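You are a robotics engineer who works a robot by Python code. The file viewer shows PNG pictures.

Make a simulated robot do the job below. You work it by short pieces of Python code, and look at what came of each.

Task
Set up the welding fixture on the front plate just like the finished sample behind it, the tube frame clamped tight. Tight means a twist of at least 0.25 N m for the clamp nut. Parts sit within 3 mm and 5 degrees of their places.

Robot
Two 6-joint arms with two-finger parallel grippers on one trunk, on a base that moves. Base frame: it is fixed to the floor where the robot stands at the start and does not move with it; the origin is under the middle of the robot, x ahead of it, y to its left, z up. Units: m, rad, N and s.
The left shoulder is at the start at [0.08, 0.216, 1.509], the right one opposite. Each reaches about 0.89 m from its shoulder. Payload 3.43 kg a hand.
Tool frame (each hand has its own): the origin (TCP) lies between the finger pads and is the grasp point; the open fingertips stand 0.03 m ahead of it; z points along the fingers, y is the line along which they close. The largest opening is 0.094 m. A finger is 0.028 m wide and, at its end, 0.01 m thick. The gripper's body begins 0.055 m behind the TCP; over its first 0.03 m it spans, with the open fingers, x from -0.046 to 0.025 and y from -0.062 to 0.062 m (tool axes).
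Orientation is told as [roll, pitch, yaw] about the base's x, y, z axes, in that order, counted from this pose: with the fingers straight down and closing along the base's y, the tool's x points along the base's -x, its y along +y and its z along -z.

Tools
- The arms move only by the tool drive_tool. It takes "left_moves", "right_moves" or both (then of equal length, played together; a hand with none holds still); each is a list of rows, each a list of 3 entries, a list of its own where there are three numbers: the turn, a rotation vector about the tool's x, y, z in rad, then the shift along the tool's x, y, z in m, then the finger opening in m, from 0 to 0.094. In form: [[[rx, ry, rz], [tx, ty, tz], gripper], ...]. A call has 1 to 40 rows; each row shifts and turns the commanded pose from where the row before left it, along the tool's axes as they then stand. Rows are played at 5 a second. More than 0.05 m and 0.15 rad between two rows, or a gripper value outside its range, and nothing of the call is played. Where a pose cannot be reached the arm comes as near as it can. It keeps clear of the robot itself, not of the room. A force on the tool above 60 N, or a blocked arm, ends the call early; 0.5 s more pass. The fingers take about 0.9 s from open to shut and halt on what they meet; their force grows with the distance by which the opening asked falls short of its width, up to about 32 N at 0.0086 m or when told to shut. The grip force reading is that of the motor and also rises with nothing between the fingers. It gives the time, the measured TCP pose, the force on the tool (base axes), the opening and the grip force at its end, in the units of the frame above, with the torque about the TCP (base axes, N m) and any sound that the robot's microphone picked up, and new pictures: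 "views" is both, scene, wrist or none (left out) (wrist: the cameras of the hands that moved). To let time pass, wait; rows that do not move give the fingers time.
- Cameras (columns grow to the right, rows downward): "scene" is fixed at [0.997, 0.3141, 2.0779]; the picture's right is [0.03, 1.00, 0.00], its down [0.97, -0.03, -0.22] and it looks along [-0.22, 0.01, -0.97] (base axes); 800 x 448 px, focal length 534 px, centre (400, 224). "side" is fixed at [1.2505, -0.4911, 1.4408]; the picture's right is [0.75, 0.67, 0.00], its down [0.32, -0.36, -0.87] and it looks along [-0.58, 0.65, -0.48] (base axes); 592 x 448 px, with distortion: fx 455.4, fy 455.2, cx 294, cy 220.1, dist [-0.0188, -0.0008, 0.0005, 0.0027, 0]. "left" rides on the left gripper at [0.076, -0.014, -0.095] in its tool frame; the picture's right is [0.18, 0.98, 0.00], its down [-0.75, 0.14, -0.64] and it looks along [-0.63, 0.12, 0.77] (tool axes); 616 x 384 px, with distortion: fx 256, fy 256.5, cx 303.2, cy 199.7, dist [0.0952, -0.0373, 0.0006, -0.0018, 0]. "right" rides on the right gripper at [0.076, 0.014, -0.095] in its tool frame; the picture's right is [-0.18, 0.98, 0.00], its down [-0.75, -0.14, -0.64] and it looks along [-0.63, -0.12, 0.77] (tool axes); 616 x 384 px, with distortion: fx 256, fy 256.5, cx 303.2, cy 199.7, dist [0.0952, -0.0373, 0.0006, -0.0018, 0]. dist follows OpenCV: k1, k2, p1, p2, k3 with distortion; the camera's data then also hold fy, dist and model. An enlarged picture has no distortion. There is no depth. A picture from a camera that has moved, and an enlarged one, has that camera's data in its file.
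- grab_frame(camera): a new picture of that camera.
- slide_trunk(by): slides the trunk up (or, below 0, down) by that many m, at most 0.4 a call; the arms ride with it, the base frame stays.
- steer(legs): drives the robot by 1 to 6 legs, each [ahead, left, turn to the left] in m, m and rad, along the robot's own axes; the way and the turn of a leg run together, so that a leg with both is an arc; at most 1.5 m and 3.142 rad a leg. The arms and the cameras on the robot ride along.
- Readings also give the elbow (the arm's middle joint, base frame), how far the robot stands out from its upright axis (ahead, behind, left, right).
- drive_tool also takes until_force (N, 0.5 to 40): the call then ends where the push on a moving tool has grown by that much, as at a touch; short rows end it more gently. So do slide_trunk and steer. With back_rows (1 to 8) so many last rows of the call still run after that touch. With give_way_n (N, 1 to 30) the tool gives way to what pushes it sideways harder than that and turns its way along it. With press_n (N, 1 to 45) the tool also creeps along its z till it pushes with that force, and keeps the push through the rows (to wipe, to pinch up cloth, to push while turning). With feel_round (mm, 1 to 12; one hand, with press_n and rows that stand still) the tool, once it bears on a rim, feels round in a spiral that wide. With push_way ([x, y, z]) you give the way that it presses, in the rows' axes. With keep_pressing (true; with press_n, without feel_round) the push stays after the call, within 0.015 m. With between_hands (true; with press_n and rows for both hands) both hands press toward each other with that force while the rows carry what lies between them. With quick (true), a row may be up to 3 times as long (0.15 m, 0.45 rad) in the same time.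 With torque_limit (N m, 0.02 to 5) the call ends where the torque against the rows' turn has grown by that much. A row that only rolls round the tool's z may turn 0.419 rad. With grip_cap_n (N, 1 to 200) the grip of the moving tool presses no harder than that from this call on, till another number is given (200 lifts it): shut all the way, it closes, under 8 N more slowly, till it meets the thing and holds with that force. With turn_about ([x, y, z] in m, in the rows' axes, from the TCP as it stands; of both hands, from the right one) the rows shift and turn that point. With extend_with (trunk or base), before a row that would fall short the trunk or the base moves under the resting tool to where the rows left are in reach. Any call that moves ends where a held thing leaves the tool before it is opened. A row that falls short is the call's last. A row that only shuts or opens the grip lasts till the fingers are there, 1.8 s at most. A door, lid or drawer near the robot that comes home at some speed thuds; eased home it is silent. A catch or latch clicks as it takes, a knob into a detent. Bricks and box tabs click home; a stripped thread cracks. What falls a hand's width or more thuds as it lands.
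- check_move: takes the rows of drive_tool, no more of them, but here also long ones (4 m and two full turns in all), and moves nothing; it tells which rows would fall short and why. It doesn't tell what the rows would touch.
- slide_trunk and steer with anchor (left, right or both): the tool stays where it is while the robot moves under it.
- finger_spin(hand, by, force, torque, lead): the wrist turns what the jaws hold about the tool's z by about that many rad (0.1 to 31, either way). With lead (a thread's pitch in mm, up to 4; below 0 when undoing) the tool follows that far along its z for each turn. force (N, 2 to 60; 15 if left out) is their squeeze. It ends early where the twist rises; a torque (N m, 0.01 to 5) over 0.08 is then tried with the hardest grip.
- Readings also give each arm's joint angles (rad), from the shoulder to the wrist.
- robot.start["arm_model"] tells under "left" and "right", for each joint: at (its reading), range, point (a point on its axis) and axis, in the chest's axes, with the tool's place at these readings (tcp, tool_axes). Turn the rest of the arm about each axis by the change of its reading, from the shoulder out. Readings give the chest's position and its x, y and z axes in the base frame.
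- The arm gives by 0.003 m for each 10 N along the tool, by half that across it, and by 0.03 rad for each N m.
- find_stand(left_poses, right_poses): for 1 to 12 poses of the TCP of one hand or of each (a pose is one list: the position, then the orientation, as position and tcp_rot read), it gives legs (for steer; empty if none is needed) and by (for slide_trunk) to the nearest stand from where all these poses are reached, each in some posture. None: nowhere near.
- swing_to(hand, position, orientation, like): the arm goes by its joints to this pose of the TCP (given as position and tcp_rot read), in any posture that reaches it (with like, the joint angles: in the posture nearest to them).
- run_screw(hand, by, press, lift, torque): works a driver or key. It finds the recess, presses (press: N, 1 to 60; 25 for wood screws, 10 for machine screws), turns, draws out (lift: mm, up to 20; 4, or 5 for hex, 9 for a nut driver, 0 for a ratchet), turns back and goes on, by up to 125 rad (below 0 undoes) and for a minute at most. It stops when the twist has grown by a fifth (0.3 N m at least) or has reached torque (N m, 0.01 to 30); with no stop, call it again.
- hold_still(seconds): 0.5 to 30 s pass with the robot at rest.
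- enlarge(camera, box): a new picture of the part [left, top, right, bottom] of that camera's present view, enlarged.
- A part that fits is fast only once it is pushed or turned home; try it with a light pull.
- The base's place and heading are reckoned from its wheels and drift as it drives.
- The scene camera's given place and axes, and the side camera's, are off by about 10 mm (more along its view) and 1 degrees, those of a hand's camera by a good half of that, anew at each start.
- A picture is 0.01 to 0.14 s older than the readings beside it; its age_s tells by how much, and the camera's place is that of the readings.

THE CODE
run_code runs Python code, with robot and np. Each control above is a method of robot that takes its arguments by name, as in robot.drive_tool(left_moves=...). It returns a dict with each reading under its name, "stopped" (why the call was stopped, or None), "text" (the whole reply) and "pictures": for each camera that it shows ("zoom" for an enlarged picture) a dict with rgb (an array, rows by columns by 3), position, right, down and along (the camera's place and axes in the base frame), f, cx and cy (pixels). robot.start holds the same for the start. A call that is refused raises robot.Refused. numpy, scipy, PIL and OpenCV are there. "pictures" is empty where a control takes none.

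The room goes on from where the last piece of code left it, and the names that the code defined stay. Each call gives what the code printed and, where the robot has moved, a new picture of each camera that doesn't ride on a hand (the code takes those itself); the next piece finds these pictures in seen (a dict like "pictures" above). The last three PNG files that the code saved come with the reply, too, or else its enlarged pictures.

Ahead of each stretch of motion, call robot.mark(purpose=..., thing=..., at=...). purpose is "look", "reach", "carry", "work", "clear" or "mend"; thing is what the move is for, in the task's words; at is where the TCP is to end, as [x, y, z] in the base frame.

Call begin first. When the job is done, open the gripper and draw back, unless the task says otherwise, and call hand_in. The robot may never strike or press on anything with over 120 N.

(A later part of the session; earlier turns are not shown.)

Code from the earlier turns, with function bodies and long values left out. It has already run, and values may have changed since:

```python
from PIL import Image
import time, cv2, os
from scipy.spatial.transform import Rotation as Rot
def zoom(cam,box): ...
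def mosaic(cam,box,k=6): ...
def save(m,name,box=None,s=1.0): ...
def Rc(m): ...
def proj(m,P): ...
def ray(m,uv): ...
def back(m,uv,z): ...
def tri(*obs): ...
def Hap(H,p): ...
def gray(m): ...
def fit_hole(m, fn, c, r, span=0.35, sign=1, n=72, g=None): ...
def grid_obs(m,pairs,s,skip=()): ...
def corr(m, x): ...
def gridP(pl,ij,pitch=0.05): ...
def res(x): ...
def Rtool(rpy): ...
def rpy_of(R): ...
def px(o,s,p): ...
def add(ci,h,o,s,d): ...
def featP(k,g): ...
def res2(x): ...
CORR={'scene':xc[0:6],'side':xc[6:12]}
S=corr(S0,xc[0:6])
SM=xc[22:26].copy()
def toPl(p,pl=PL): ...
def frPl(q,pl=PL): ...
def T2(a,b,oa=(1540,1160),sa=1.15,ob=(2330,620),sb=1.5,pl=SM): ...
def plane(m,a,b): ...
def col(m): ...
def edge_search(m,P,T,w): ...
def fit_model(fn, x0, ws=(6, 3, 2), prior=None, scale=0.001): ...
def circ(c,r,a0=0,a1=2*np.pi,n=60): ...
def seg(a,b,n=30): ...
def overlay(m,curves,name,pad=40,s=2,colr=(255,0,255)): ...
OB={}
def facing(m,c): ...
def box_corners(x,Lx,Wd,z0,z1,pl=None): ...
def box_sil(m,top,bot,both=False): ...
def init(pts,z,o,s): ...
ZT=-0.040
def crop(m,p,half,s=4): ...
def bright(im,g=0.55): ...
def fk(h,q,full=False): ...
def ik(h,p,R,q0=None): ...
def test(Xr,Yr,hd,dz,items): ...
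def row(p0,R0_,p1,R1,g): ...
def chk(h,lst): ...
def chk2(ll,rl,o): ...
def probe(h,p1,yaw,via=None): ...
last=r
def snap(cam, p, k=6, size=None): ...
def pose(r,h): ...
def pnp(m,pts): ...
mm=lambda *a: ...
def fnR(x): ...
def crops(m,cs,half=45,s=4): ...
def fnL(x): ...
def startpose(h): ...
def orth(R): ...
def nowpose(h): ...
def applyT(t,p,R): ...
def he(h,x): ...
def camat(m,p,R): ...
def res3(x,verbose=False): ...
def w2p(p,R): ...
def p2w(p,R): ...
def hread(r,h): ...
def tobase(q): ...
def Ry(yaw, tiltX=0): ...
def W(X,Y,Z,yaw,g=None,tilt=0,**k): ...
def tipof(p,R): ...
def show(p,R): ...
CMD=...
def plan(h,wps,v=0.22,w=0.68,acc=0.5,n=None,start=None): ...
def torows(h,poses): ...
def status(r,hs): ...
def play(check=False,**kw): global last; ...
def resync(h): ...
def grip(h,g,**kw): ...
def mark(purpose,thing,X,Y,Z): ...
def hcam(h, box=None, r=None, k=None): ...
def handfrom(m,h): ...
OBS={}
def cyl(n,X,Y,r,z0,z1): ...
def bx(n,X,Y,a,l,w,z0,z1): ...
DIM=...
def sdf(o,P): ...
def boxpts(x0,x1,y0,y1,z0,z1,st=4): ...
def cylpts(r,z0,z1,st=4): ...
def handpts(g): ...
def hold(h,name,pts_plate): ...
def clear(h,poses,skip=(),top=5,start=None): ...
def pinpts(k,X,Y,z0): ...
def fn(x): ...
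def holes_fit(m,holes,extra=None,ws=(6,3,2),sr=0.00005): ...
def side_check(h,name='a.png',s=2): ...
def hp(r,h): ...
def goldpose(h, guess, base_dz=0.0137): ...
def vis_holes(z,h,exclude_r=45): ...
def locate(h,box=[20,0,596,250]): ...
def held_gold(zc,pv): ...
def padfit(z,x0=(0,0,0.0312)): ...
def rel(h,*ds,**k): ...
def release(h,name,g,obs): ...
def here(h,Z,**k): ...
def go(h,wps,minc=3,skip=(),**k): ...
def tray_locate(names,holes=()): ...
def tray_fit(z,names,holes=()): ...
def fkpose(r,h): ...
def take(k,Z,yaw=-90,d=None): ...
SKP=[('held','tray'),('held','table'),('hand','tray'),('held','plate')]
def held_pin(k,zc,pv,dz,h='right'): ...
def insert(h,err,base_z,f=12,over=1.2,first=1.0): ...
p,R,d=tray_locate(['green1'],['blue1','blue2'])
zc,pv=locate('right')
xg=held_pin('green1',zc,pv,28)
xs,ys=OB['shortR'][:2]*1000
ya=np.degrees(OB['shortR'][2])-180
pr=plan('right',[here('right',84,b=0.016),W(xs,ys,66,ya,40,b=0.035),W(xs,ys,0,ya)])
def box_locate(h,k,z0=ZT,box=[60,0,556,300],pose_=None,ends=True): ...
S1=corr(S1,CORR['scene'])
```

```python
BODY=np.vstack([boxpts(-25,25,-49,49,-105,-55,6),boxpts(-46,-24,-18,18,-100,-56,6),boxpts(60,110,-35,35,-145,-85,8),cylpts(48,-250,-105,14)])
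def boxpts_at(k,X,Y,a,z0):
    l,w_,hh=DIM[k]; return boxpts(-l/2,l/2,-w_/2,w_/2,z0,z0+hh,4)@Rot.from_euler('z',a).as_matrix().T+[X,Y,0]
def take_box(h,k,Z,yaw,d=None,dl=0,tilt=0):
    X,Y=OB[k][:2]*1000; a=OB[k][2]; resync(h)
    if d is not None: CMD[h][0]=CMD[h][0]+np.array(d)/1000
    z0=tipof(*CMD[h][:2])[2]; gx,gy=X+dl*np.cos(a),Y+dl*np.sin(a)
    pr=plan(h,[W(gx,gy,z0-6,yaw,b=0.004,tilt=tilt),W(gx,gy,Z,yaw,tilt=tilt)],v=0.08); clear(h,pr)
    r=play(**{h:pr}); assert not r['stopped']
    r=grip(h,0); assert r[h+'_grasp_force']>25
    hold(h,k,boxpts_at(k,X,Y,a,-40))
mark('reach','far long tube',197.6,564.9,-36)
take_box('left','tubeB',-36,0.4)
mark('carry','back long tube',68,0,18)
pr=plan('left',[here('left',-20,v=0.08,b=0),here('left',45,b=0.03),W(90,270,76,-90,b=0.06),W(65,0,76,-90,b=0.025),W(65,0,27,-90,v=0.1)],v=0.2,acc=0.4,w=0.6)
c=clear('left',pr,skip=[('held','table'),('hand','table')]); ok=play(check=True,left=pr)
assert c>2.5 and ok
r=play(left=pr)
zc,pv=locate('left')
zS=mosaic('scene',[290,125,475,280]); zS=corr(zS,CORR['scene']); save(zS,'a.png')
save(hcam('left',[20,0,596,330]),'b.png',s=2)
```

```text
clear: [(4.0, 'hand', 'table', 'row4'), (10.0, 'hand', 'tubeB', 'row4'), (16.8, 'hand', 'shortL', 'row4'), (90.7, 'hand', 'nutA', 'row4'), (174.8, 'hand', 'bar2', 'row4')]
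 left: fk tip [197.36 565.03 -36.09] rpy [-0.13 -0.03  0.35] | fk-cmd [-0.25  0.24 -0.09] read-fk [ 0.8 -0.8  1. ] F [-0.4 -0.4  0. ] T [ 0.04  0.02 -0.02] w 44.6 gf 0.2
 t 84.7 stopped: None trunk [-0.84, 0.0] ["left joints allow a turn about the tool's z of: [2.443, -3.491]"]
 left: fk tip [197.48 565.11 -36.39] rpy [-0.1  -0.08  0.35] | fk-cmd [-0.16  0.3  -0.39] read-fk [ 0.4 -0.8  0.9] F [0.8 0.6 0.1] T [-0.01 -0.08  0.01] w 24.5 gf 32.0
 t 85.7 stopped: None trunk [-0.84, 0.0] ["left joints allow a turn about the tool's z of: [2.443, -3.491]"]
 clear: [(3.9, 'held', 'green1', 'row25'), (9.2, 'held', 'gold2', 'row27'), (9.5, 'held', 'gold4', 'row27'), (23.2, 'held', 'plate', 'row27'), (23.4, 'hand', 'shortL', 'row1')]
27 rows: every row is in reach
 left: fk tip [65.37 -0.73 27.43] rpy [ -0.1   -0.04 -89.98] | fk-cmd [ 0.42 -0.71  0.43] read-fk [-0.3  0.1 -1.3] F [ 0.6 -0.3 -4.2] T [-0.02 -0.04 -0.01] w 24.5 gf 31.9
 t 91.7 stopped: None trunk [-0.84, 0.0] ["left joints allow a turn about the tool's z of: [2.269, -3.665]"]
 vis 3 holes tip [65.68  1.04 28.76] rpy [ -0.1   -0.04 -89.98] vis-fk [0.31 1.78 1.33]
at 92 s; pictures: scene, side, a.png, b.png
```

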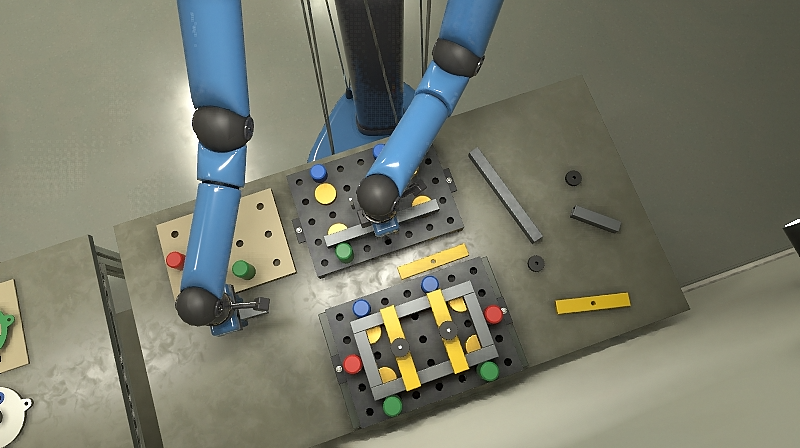

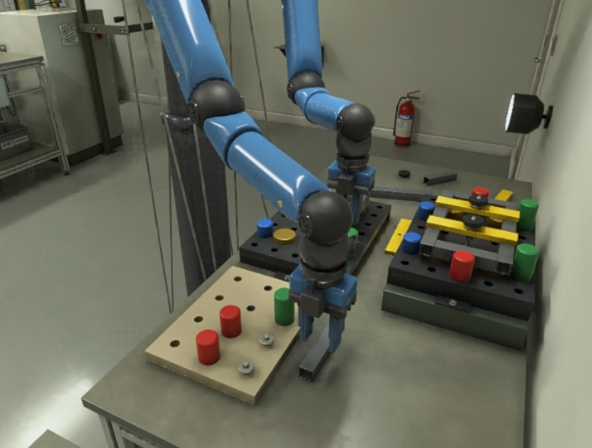

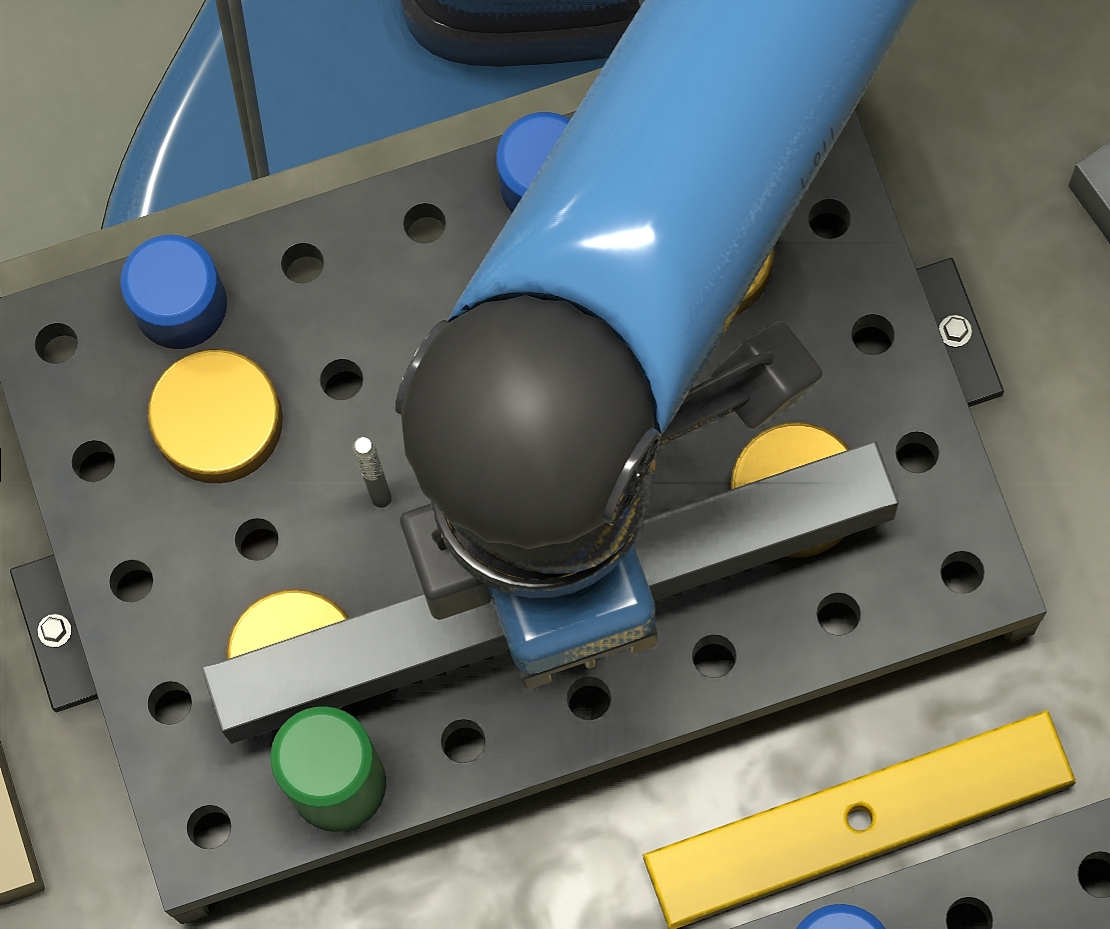

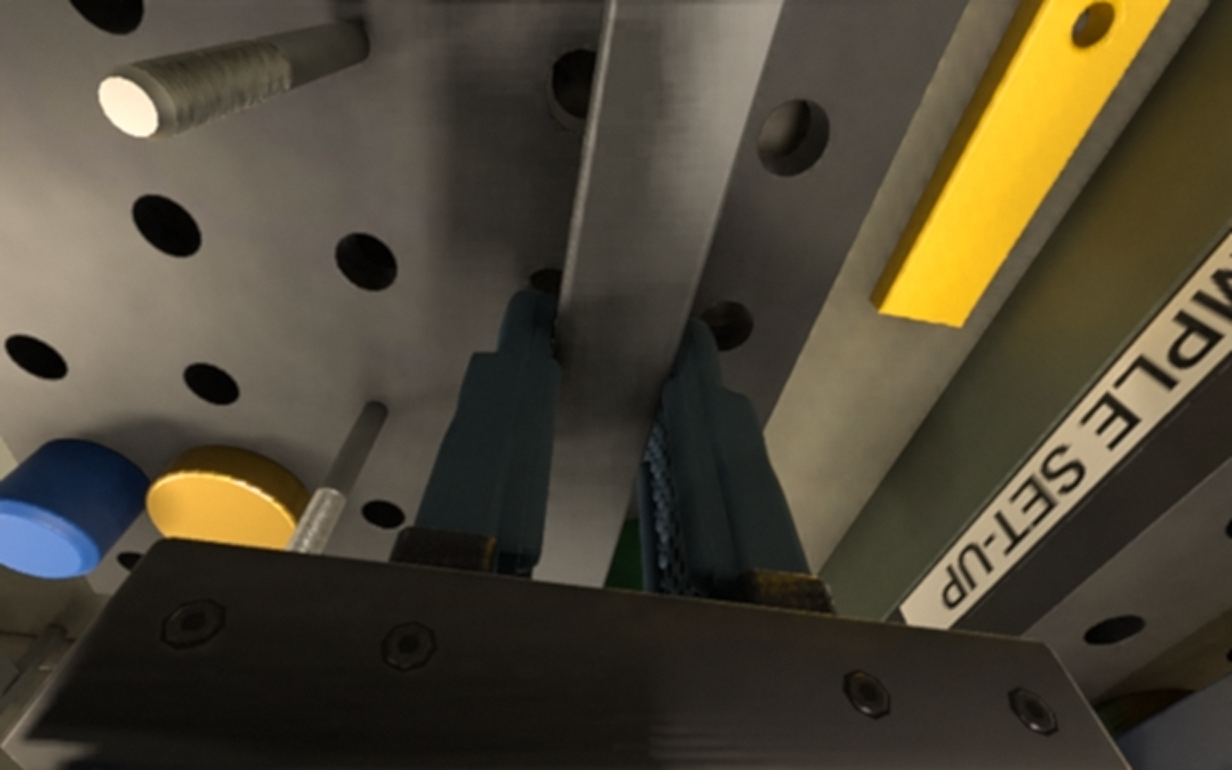

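```python
def tube_fit(m,k,x0,z0,gap=0.065,pl=None,name='a.png',ws=(7,4,2),sides=(0,1,2,3),free_len=False):
    l,w_,hh=np.array(DIM[k])/1000; w_-=0.0003
    def fn(x):
        t,b=box_corners(x,x[3] if free_len else l,w_,z0,z0+hh,pl); out=[]; c=t.mean(0)
        for i in sides:
            P,T=seg(t[i],t[(i+1)%4],60 if i%2==0 else 20)
            if i%2==0:
                ok=np.abs((P-c)@T[0])>gap; P,T=P[ok],T[ok]
            out.append((m,P,T))
        return out
    x,e,n=fit_model(fn,list(x0)+([l] if free_len else []),ws=ws)
    print(f' {k}: X {x[0]*1000:.2f} Y {x[1]*1000:.2f} angle {np.degrees(x[2]):.2f} e {e:.2f}',x[3:]*1000)
    if name: overlay(m,[P for _,P,T in fn(x)],name,s=2)
    return x
xt=tube_fit(zS,'tubeB',[0.0655,0,np.pi/2],0.0243)
```

```text
tubeB: X 65.07 Y -1.66 angle 90.14 e 0.26 []
at 92 s; pictures: a.png
```

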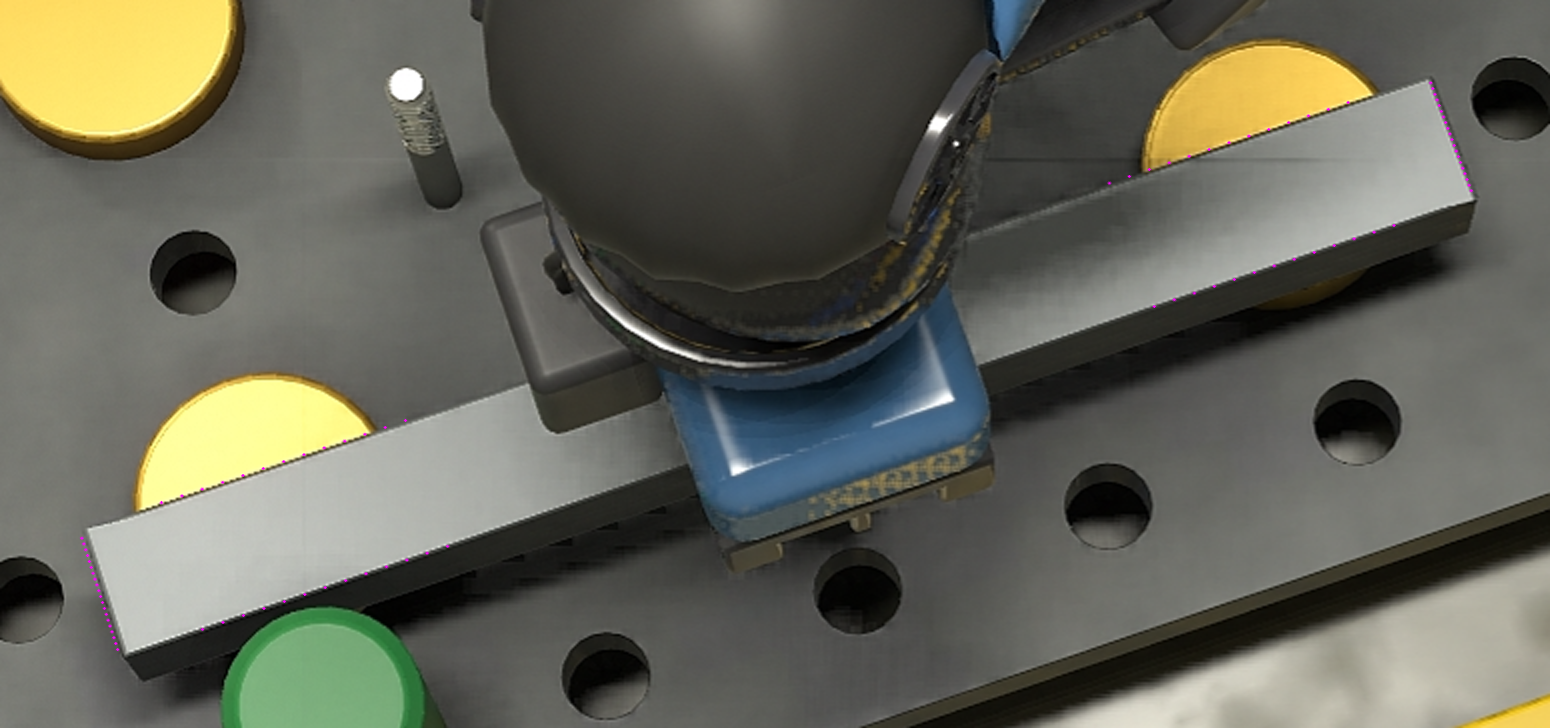

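```python
xt=tube_fit(zS,'tubeB',[0.0651,-0.0012,np.pi/2],0.0243,free_len=True,ws=(4,3,2))
for x0 in([0.068,0,np.pi/2],[-0.068,0,np.pi/2]): tube_fit(S,'tubeB',x0,0.014,gap=0.075,pl=SM,name=None,free_len=True,ws=(3,2))
for x0 in([0,0.118,0],[0,-0.118,0]): tube_fit(S,'shortL',x0,0.014,gap=0.025,pl=SM,name=None,free_len=True,ws=(3,2))
```

```text
Traceback (most recent call last):
  File "code54", line 2, in <module>
    xt=tube_fit(zS,'tubeB',[0.0651,-0.0012,np.pi/2],0.0243,free_len=True,ws=(4,3,2))
  File "code53", line 12, in tube_fit
    x,e,n=fit_model(fn,list(x0)+([l] if free_len else []),ws=ws)
          ~~~~~~~~~^^^^^^^^^^^^^^^^^^^^^^^^^^^^^^^^^^^^^^^^^^^^^
  File "code14", line 26, in fit_model
    s=least_squares(rr,x,loss='cauchy',f_scale=0.5,x_scale=scale); x=s.x
  File "code14", line 23, in rr
    r=[(((proj(m,P)-q)*n).sum(1))[ok] for (m,P,T),(q,n,ok) in zip(fn(x),ob)]
          ~~~~~~~~~^~
ValueError: operands could not be broadcast together with shapes (54,2) (26,2)
at 92 s; pictures: none, as the robot has not moved
```

```python
def tube_fit(m,k,x0,z0,gap=0.065,pl=None,name='a.png',ws=(7,4,2),sides=(0,1,2,3),free_len=True):
    l,w_,hh=np.array(DIM[k])/1000; w_-=0.0003
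    ok=np.abs(np.linspace(0.06,0.94,60)-0.5)*l>gap
    def fn(x):
        t,b=box_corners(x,x[3] if free_len else l,w_,z0,z0+hh,pl); out=[]
        for i in sides:
            P,T=seg(t[i],t[(i+1)%4],60 if i%2==0 else 20)
            if i%2==0: P,T=P[ok],T[ok]
            out.append((m,P,T))
        return out
    x,e,n=fit_model(fn,list(x0)+([l] if free_len else []),ws=ws)
    print(f' {k}: X {x[0]*1000:.2f} Y {x[1]*1000:.2f} angle {np.degrees(x[2]):.2f} e {e:.2f}',x[3:]*1000)
    if name: overlay(m,[P for _,P,T in fn(x)],name,s=2)
    return x
xt=tube_fit(zS,'tubeB',[0.0651,-0.0012,np.pi/2],0.0243,ws=(4,3,2))
for x0 in([0.068,0,np.pi/2],[-0.068,0,np.pi/2]): tube_fit(S,'tubeB',x0,0.014,gap=0.075,pl=SM,name=None,ws=(3,2))
for x0 in([0,0.118,0],[0,-0.118,0]): tube_fit(S,'shortL',x0,0.014,gap=0.025,pl=SM,name=None,ws=(3,2))
```

```text
tubeB: X 65.06 Y -1.07 angle 90.14 e 0.23 [258.5951]
 tubeB: X 68.06 Y 0.03 angle 90.02 e 0.25 [260.8151]
 tubeB: X -68.06 Y -0.02 angle 89.86 e 0.23 [259.2501]
 shortL: X -0.16 Y 118.25 angle -0.02 e 0.28 [109.1541]
 shortL: X -0.04 Y -118.23 angle 0.11 e 0.23 [109.2758]
at 92 s; pictures: a.png
```

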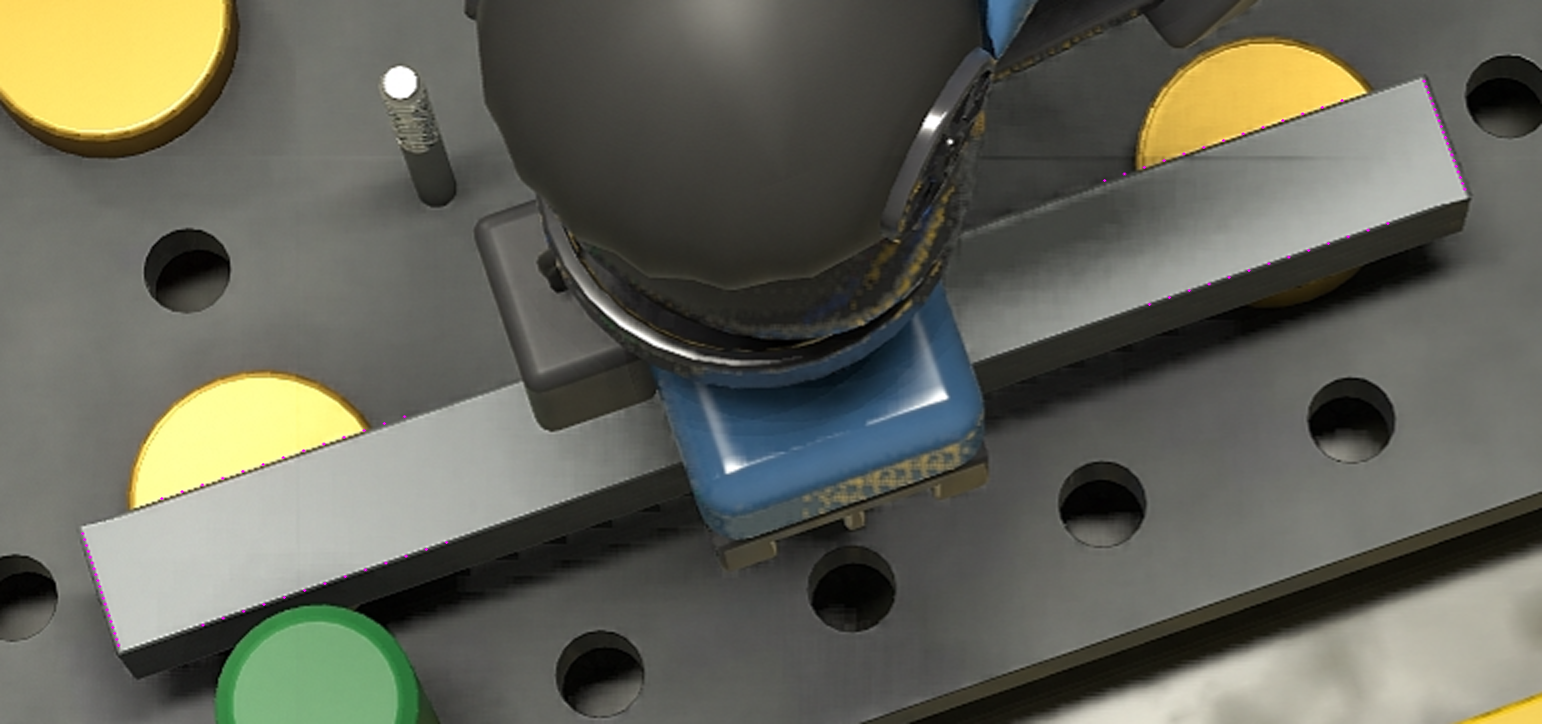

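```python
def relr(h,d,dyaw=0,**k):
    p,R,g=CMD[h]; return dict(p=p+mm(*d),R=Rot.from_euler('z',np.radians(dyaw)).as_matrix()@R,g=None,**k)
def smos(box=[290,125,475,280]): return corr(mosaic('scene',box),CORR['scene'])
r=play(left=plan('left',[relr('left',(3.0,1.0,-7),-0.1)],v=0.02))
zS=smos([305,170,455,262]); zb=tipof(*hp(last,'left'))[2]-3.3
xt=tube_fit(zS,'tubeB',[0.068,0,np.pi/2],zb/1000,ws=(6,3,2)); print(zb)
```

```text
left: fk tip [68.2   1.7  19.53] rpy [ -0.14   0.   -89.87] | fk-cmd [ 0.28  0.69 -0.47] read-fk [-0.2 -1.3 -0.1] F [ 0.5 -0.9 -3. ] T [ 0.08 -0.01 -0.02] w 24.5 gf 32.2
 t 92.7 stopped: None trunk [-0.84, 0.0] ["left joints allow a turn about the tool's z of: [2.269, -3.665]"]
 tubeB: X 68.31 Y 0.26 angle 90.14 e 0.24 [258.7509]
16.232801406491806
at 93 s; pictures: scene, side, a.png
```

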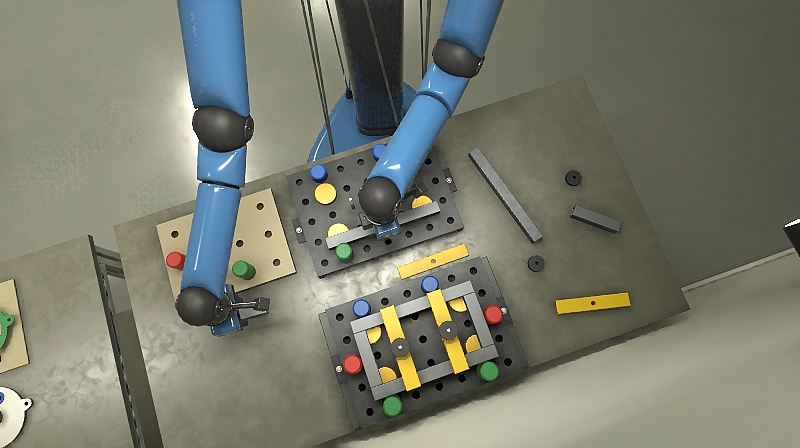

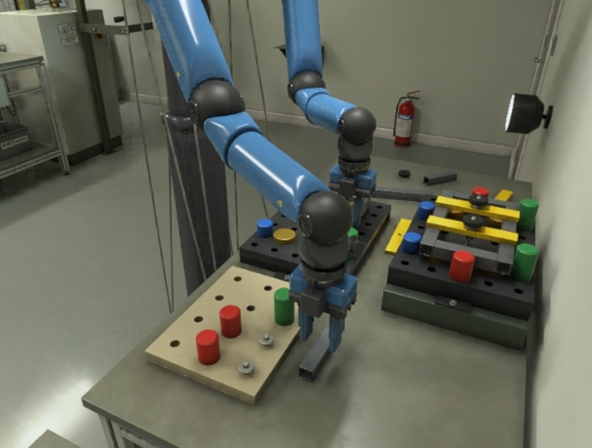

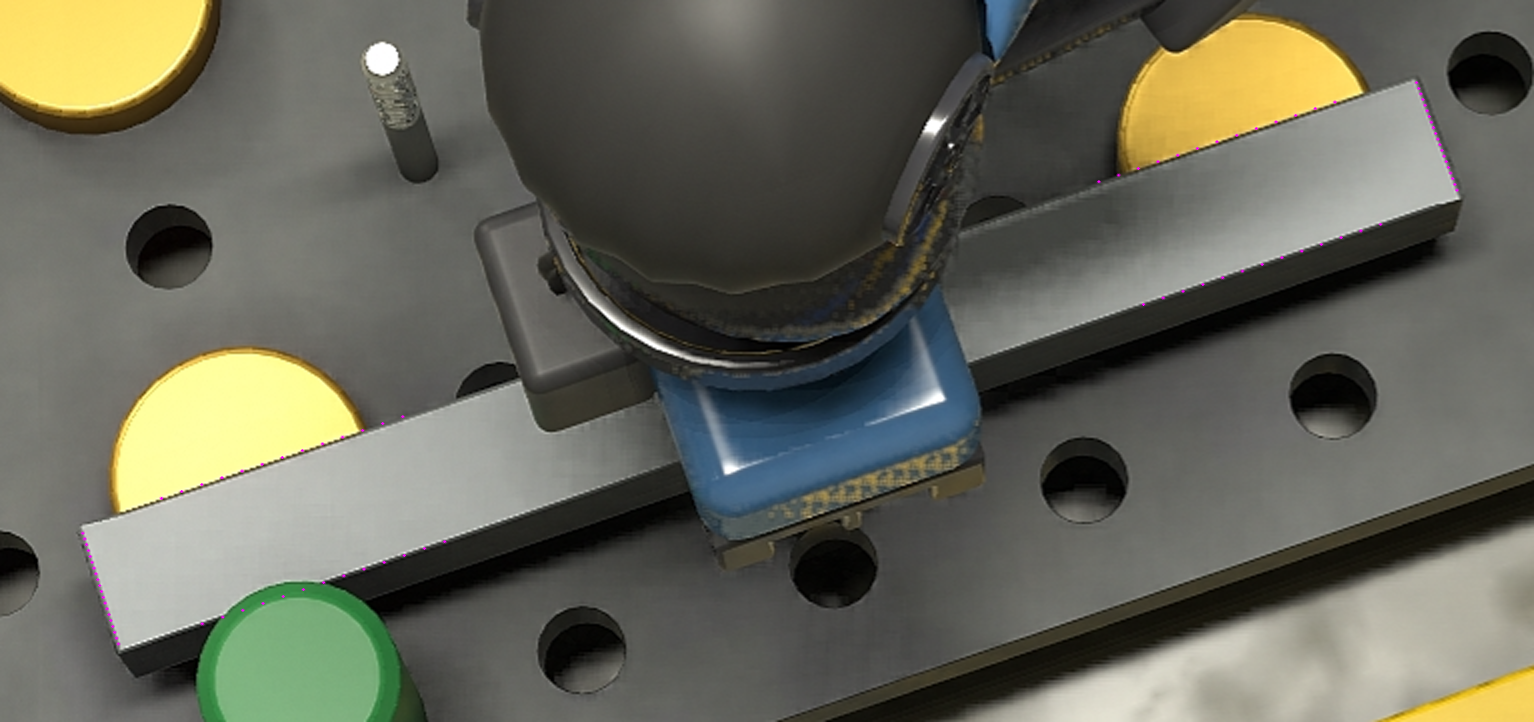

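```python
r=play(left=plan('left',[relr('left',(-0.1,-0.2,-3.8))],v=0.012),until_force=6)
if r['stopped']: resync('left')
assert r['left_force'][2]>-2
mark('clear','back long tube',68,0,60)
release('left','tubeB',38,('b',68.2,0,np.pi/2,260,25,14,39)); resync('left')
xa,ya=OB['tubeA'][:2]*1000; aa=np.degrees(OB['tubeA'][2])
mark('reach','second long tube',xa,ya,-36)
pr=plan('left',[here('left',62,b=0.015),W(72,110,62,-60,b=0.05),W(xa,ya,45,aa,42,b=0.03),W(xa,ya,-2,aa)])
assert clear('left',pr)>2 and play(check=True,left=pr)
r=play(left=pr)
zS=smos([305,170,455,262]); xt=tube_fit(zS,'tubeB',[0.068,0,np.pi/2],0.014,gap=0.0,ws=(6,3,2))
Image.fromarray(box_locate('left','tubeA')).save('b.png')
```

```text
left: fk tip [68.68  1.18 19.72] rpy [ -0.14   0.   -89.92] | fk-cmd [0.86 0.38 3.52] read-fk [-0.3 -1.1 -0.3] F [ 0.8  0.4 -1.7] T [-0.08 -0.01 -0.02] w 24.5 gf 32.1
 t 93.8 stopped: stopped in row 2 (left hand): the force on the tool changed by as much as was asked; the commanded pose now lies on the row's line, as far along as the tool got trunk [-0.84, 0.0] ["left joints allow a turn about the tool's z of: [2.269, -3.665]", "stopped in row 2 (left hand): the force on the tool changed by as much as was asked; the commanded pose now lies on the row's line, as far along as the tool got"]
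 left: fk tip [67.59  1.13 19.53] rpy [ -0.14   0.   -89.98] | fk-cmd [-1.09 -0.05 -0.19] read-fk [-0.1 -0.9 -0.4] F [-0.2 -0.1  0.6] T [0.02 0.02 0.01] w 37.8 gf 0.1
 t 94.5 stopped: None trunk [-0.84, 0.0] ["left joints allow a turn about the tool's z of: [2.269, -3.665]"]
 clear: [(5.9, 'hand', 'tubeB', 'row1'), (15.5, 'hand', 'tubeA', 'row18'), (21.3, 'hand', 'plate', 'row1'), (33.1, 'hand', 'stud2', 'row4'), (38.0, 'hand', 'table', 'row18')]
18 rows: every row is in reach
 left: fk tip [ 80.24 296.14  -1.13] rpy [-0.2  -0.26 14.42] | fk-cmd [ 1.44 -0.28  0.87] read-fk [-0.4  0.5 -0.8] F [-0.3 -0.1  0.2] T [-0.02 -0.01  0.  ] w 41.8 gf 0.2
 t 98.6 stopped: None trunk [-0.84, 0.0] ["left joints allow a turn about the tool's z of: [3.142, -2.618]"]
 tubeB: X 67.92 Y 0.06 angle 90.12 e 0.27 [259.3127]
at 99 s; pictures: scene, side, a.png, b.png
```

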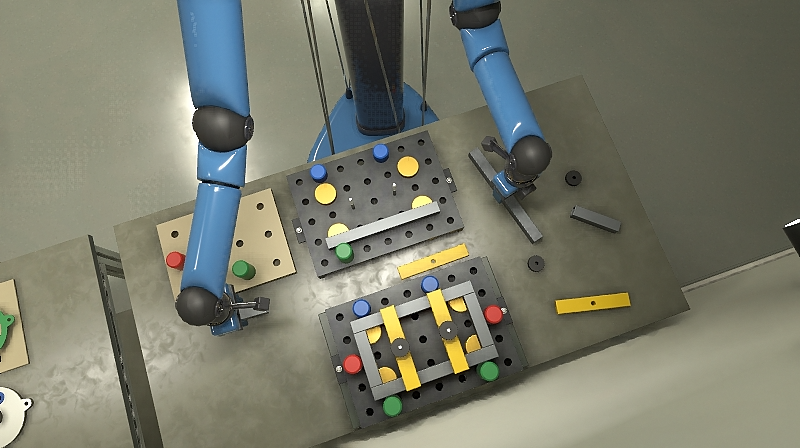

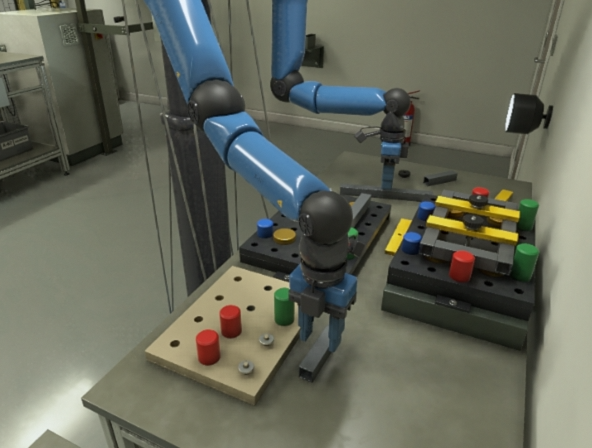

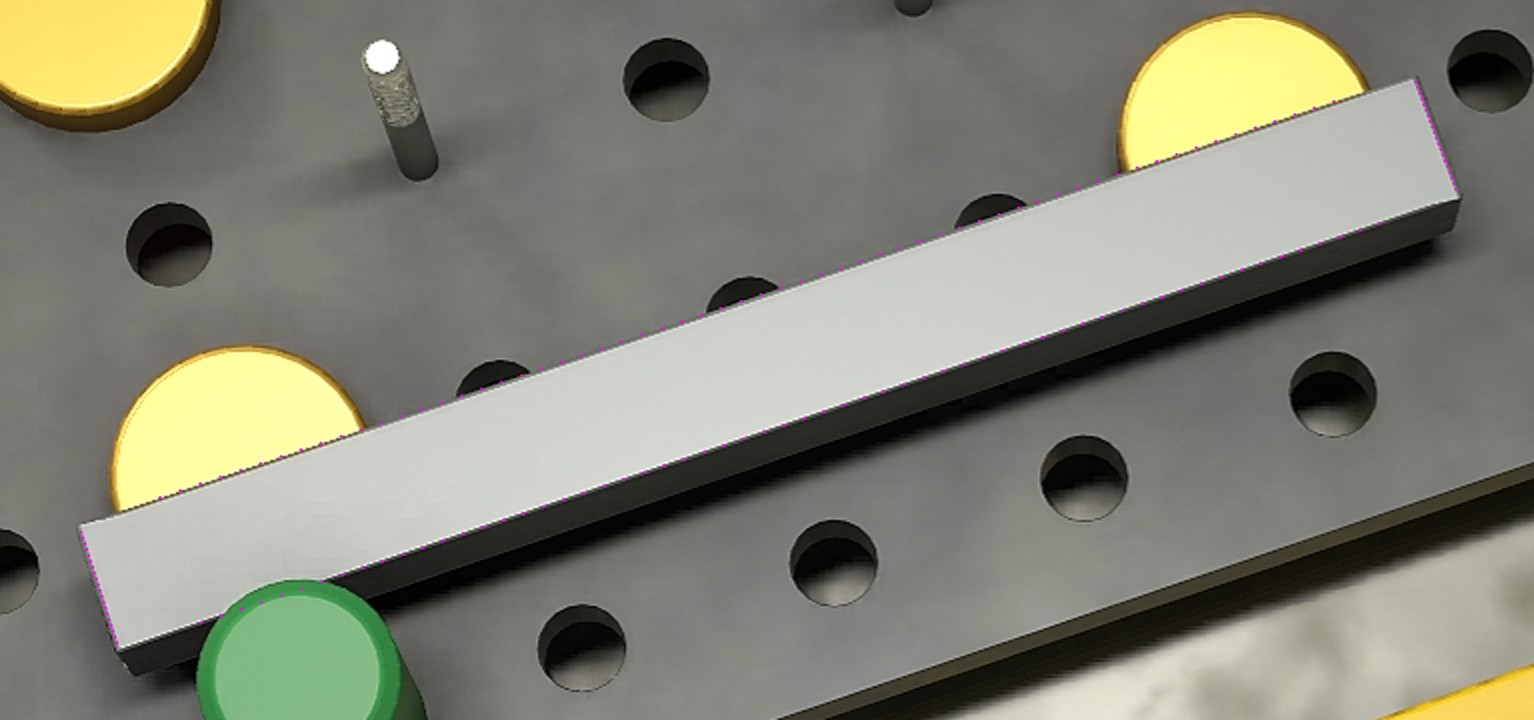

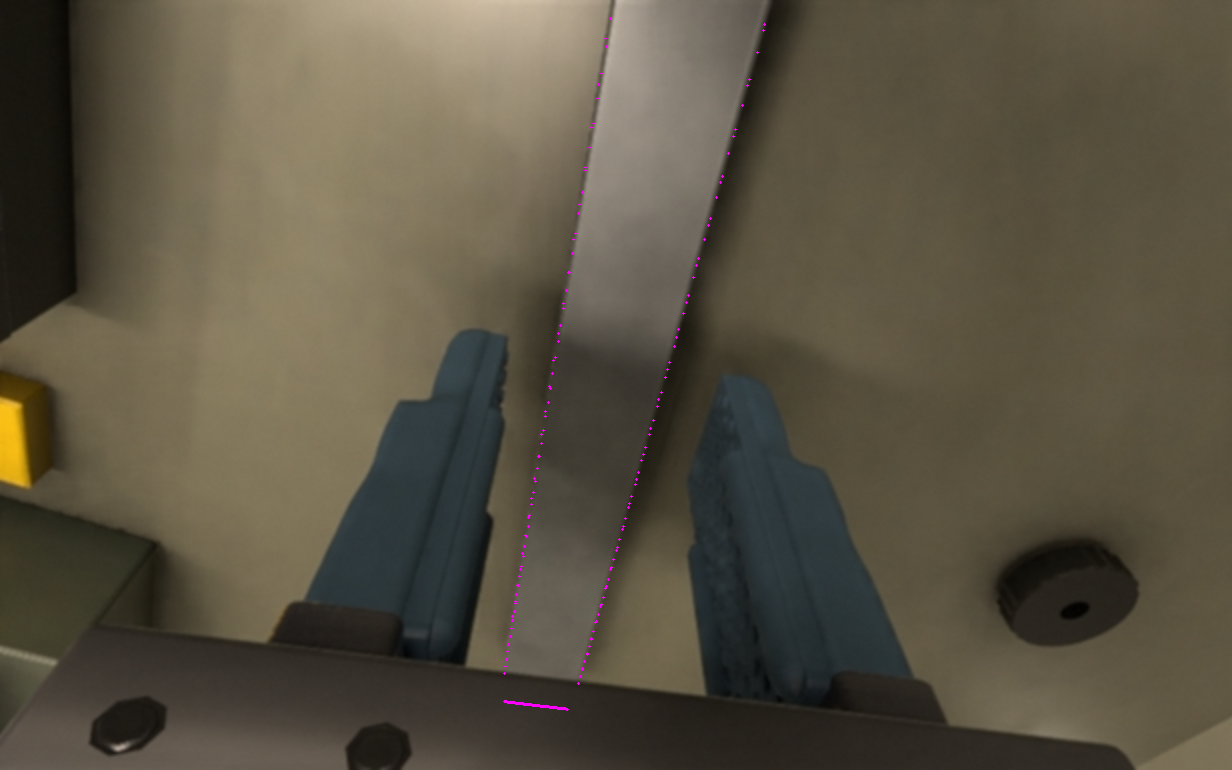

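```python
OBS['tubeB']=('b',67.9,0,np.pi/2,260,25,14,39)
take_box('left','tubeA',-36,aa)
mark('carry','front long tube',-68,0,18)
pr=plan('left',[here('left',-20,v=0.08,b=0),here('left',62,b=0.03),W(-45,170,88,90,b=0.05),W(-65,0,80,90,b=0.025),W(-65,0,28,90,v=0.1)],v=0.2,acc=0.4,w=0.6)
c=clear('left',pr,skip=[('held','table'),('hand','table')]); ok=play(check=True,left=pr)
assert c>2.5 and ok
r=play(left=pr)
zc,pv=locate('left')
zS=smos([295,135,445,230]); zb=tipof(*hp(last,'left'))[2]-4.5
save(zS,'b.png')
xt=tube_fit(zS,'tubeA',[-0.065,0,np.pi/2],zb/1000,ws=(7,4,2),gap=0.08); print(zb)
```

```text
clear: [(4.0, 'hand', 'table', 'row3'), (8.5, 'hand', 'tubeA', 'row3'), (82.9, 'hand', 'plate', 'row3'), (108.3, 'hand', 'sample', 'row3'), (113.3, 'hand', 'tubeB', 'row3')]
 left: fk tip [ 76.88 297.18 -36.92] rpy [ 0.2   0.28 14.42] | fk-cmd [-1.59  0.62 -0.92] read-fk [0.2 0.  0.1] F [-1.4  0.3  0.6] T [ 0.01 -0.02 -0.01] w 41.8 gf 0.1
 t 99.7 stopped: None trunk [-0.84, 0.0] ["left joints allow a turn about the tool's z of: [3.142, -2.618]"]
 left: fk tip [ 77.7  297.27 -36.34] rpy [ 0.09  0.31 14.14] | fk-cmd [-0.76  0.78 -0.34] read-fk [-0.2 -2.1 -0.3] F [-0.2  0.4  1.5] T [-0.05  0.06  0.05] w 24.5 gf 32.3
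 t 100.7 stopped: None trunk [-0.84, 0.0] ["left joints allow a turn about the tool's z of: [3.142, -2.618]"]
 clear: [(5.0, 'held', 'blue2', 'row22'), (5.5, 'held', 'blue1', 'row23'), (9.7, 'held', 'gold1', 'row23'), (10.8, 'held', 'gold3', 'row23'), (19.5, 'hand', 'blue2', 'row23')]
23 rows: every row is in reach
 left: fk tip [-65.44   0.44  26.6 ] rpy [ 0.31 -0.03 90.12] | fk-cmd [-0.28  0.43 -1.4 ] read-fk [-1.1 -2.  -1.1] F [-0.4  0.4 -4.5] T [ 0.01 -0.01  0.  ] w 24.5 gf 31.9
 t 105.7 stopped: None trunk [-0.84, 0.0] ["left joints allow a turn about the tool's z of: [5.585, -0.175]"]
 vis 3 holes tip [-67.14  -1.27  27.96] rpy [ 0.31 -0.03 90.12] vis-fk [-1.7  -1.71  1.36]
 tubeA: X -66.45 Y 1.47 angle 90.32 e 0.23 [260.139]
22.09970072388808
at 106 s; pictures: scene, side, b.png, a.png
```

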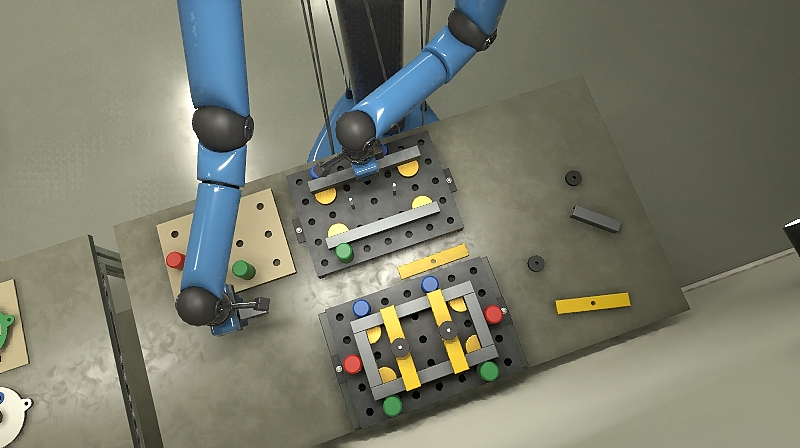

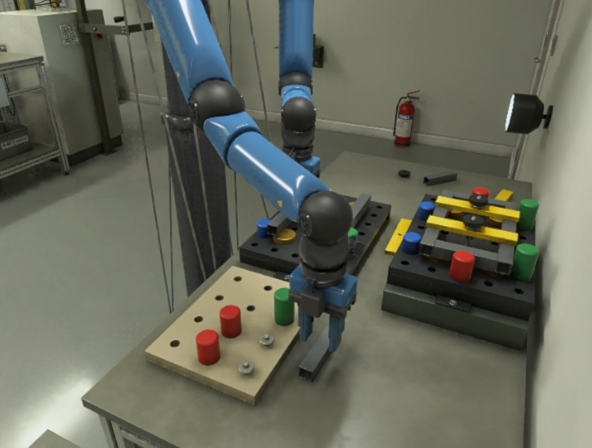

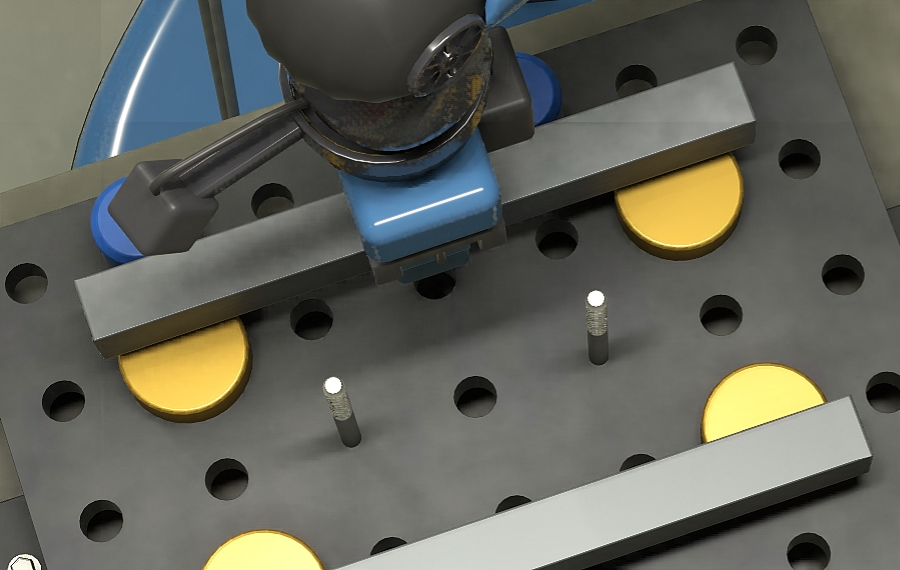

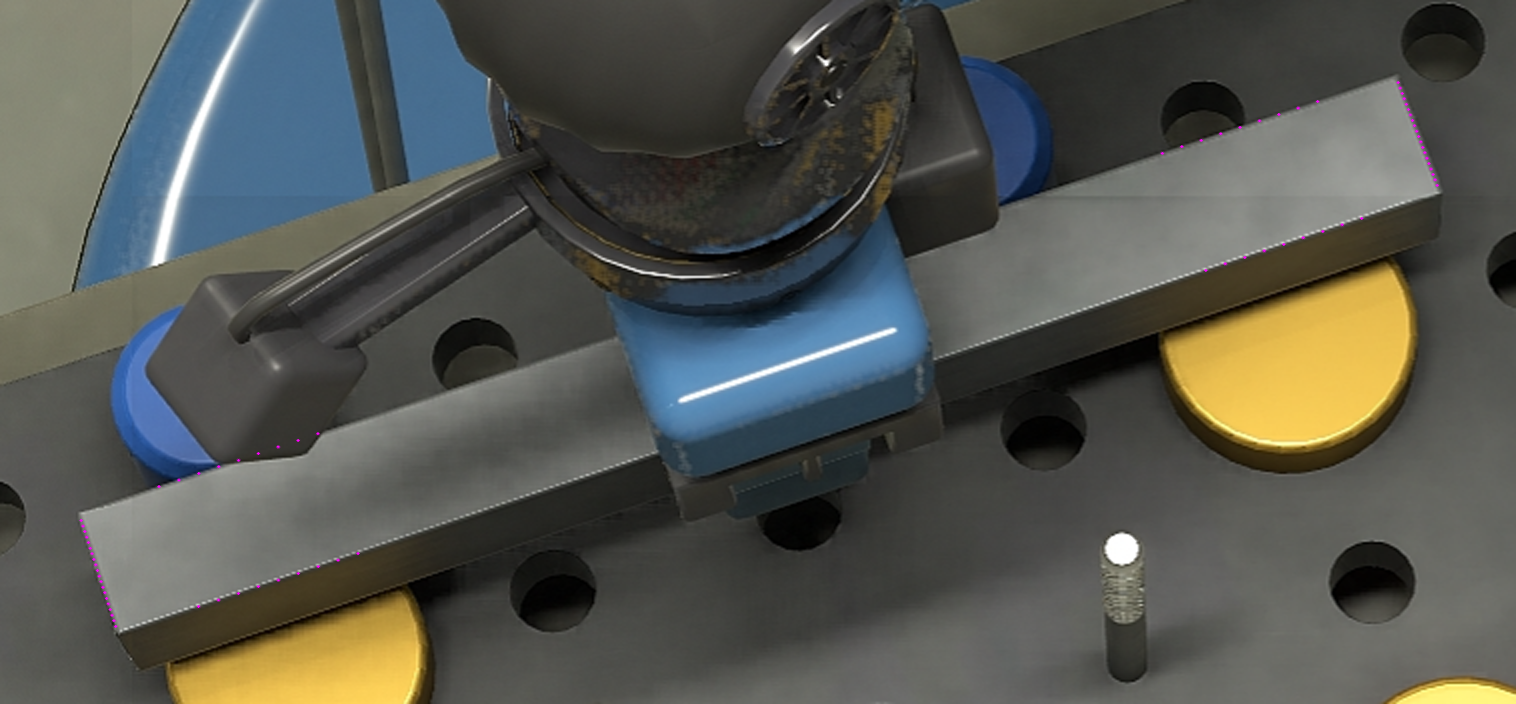

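```python
r=play(left=plan('left',[relr('left',(-1.6,-1.4,-5.5),-0.3)],v=0.02))
zS=smos([300,138,434,213]); zb=tipof(*hp(last,'left'))[2]-4.5
xt=tube_fit(zS,'tubeA',[-0.068,0,np.pi/2],zb/1000,ws=(6,3,2),gap=0.08); print(zb)
zs=snap('side',frPl(mm(-68,-120,25))); t,b=box_corners(xt,0.26,0.025,zb/1000,zb/1000+0.025)
overlay(zs,[seg(a,c,12)[0] for a,c in((t[0],t[3]),(b[0],b[3]),(t[0],b[0]),(t[3],b[3]))],'b.png',pad=70,s=4);
```

```text
left: fk tip [-67.67  -0.39  20.85] rpy [ 0.36 -0.13 89.61] | fk-cmd [-0.89  0.95 -1.65] read-fk [-0.4 -1.7 -0.4] F [ 0.1 -0.  -3.6] T [ 0.01 -0.04 -0.02] w 24.5 gf 32.2
 t 106.6 stopped: None trunk [-0.84, 0.0] ["left joints allow a turn about the tool's z of: [5.585, -0.175]"]
 tubeA: X -68.63 Y 0.54 angle 89.83 e 0.12 [260.1722]
16.35255446133503
at 107 s; pictures: scene, side, a.png, b.png
```

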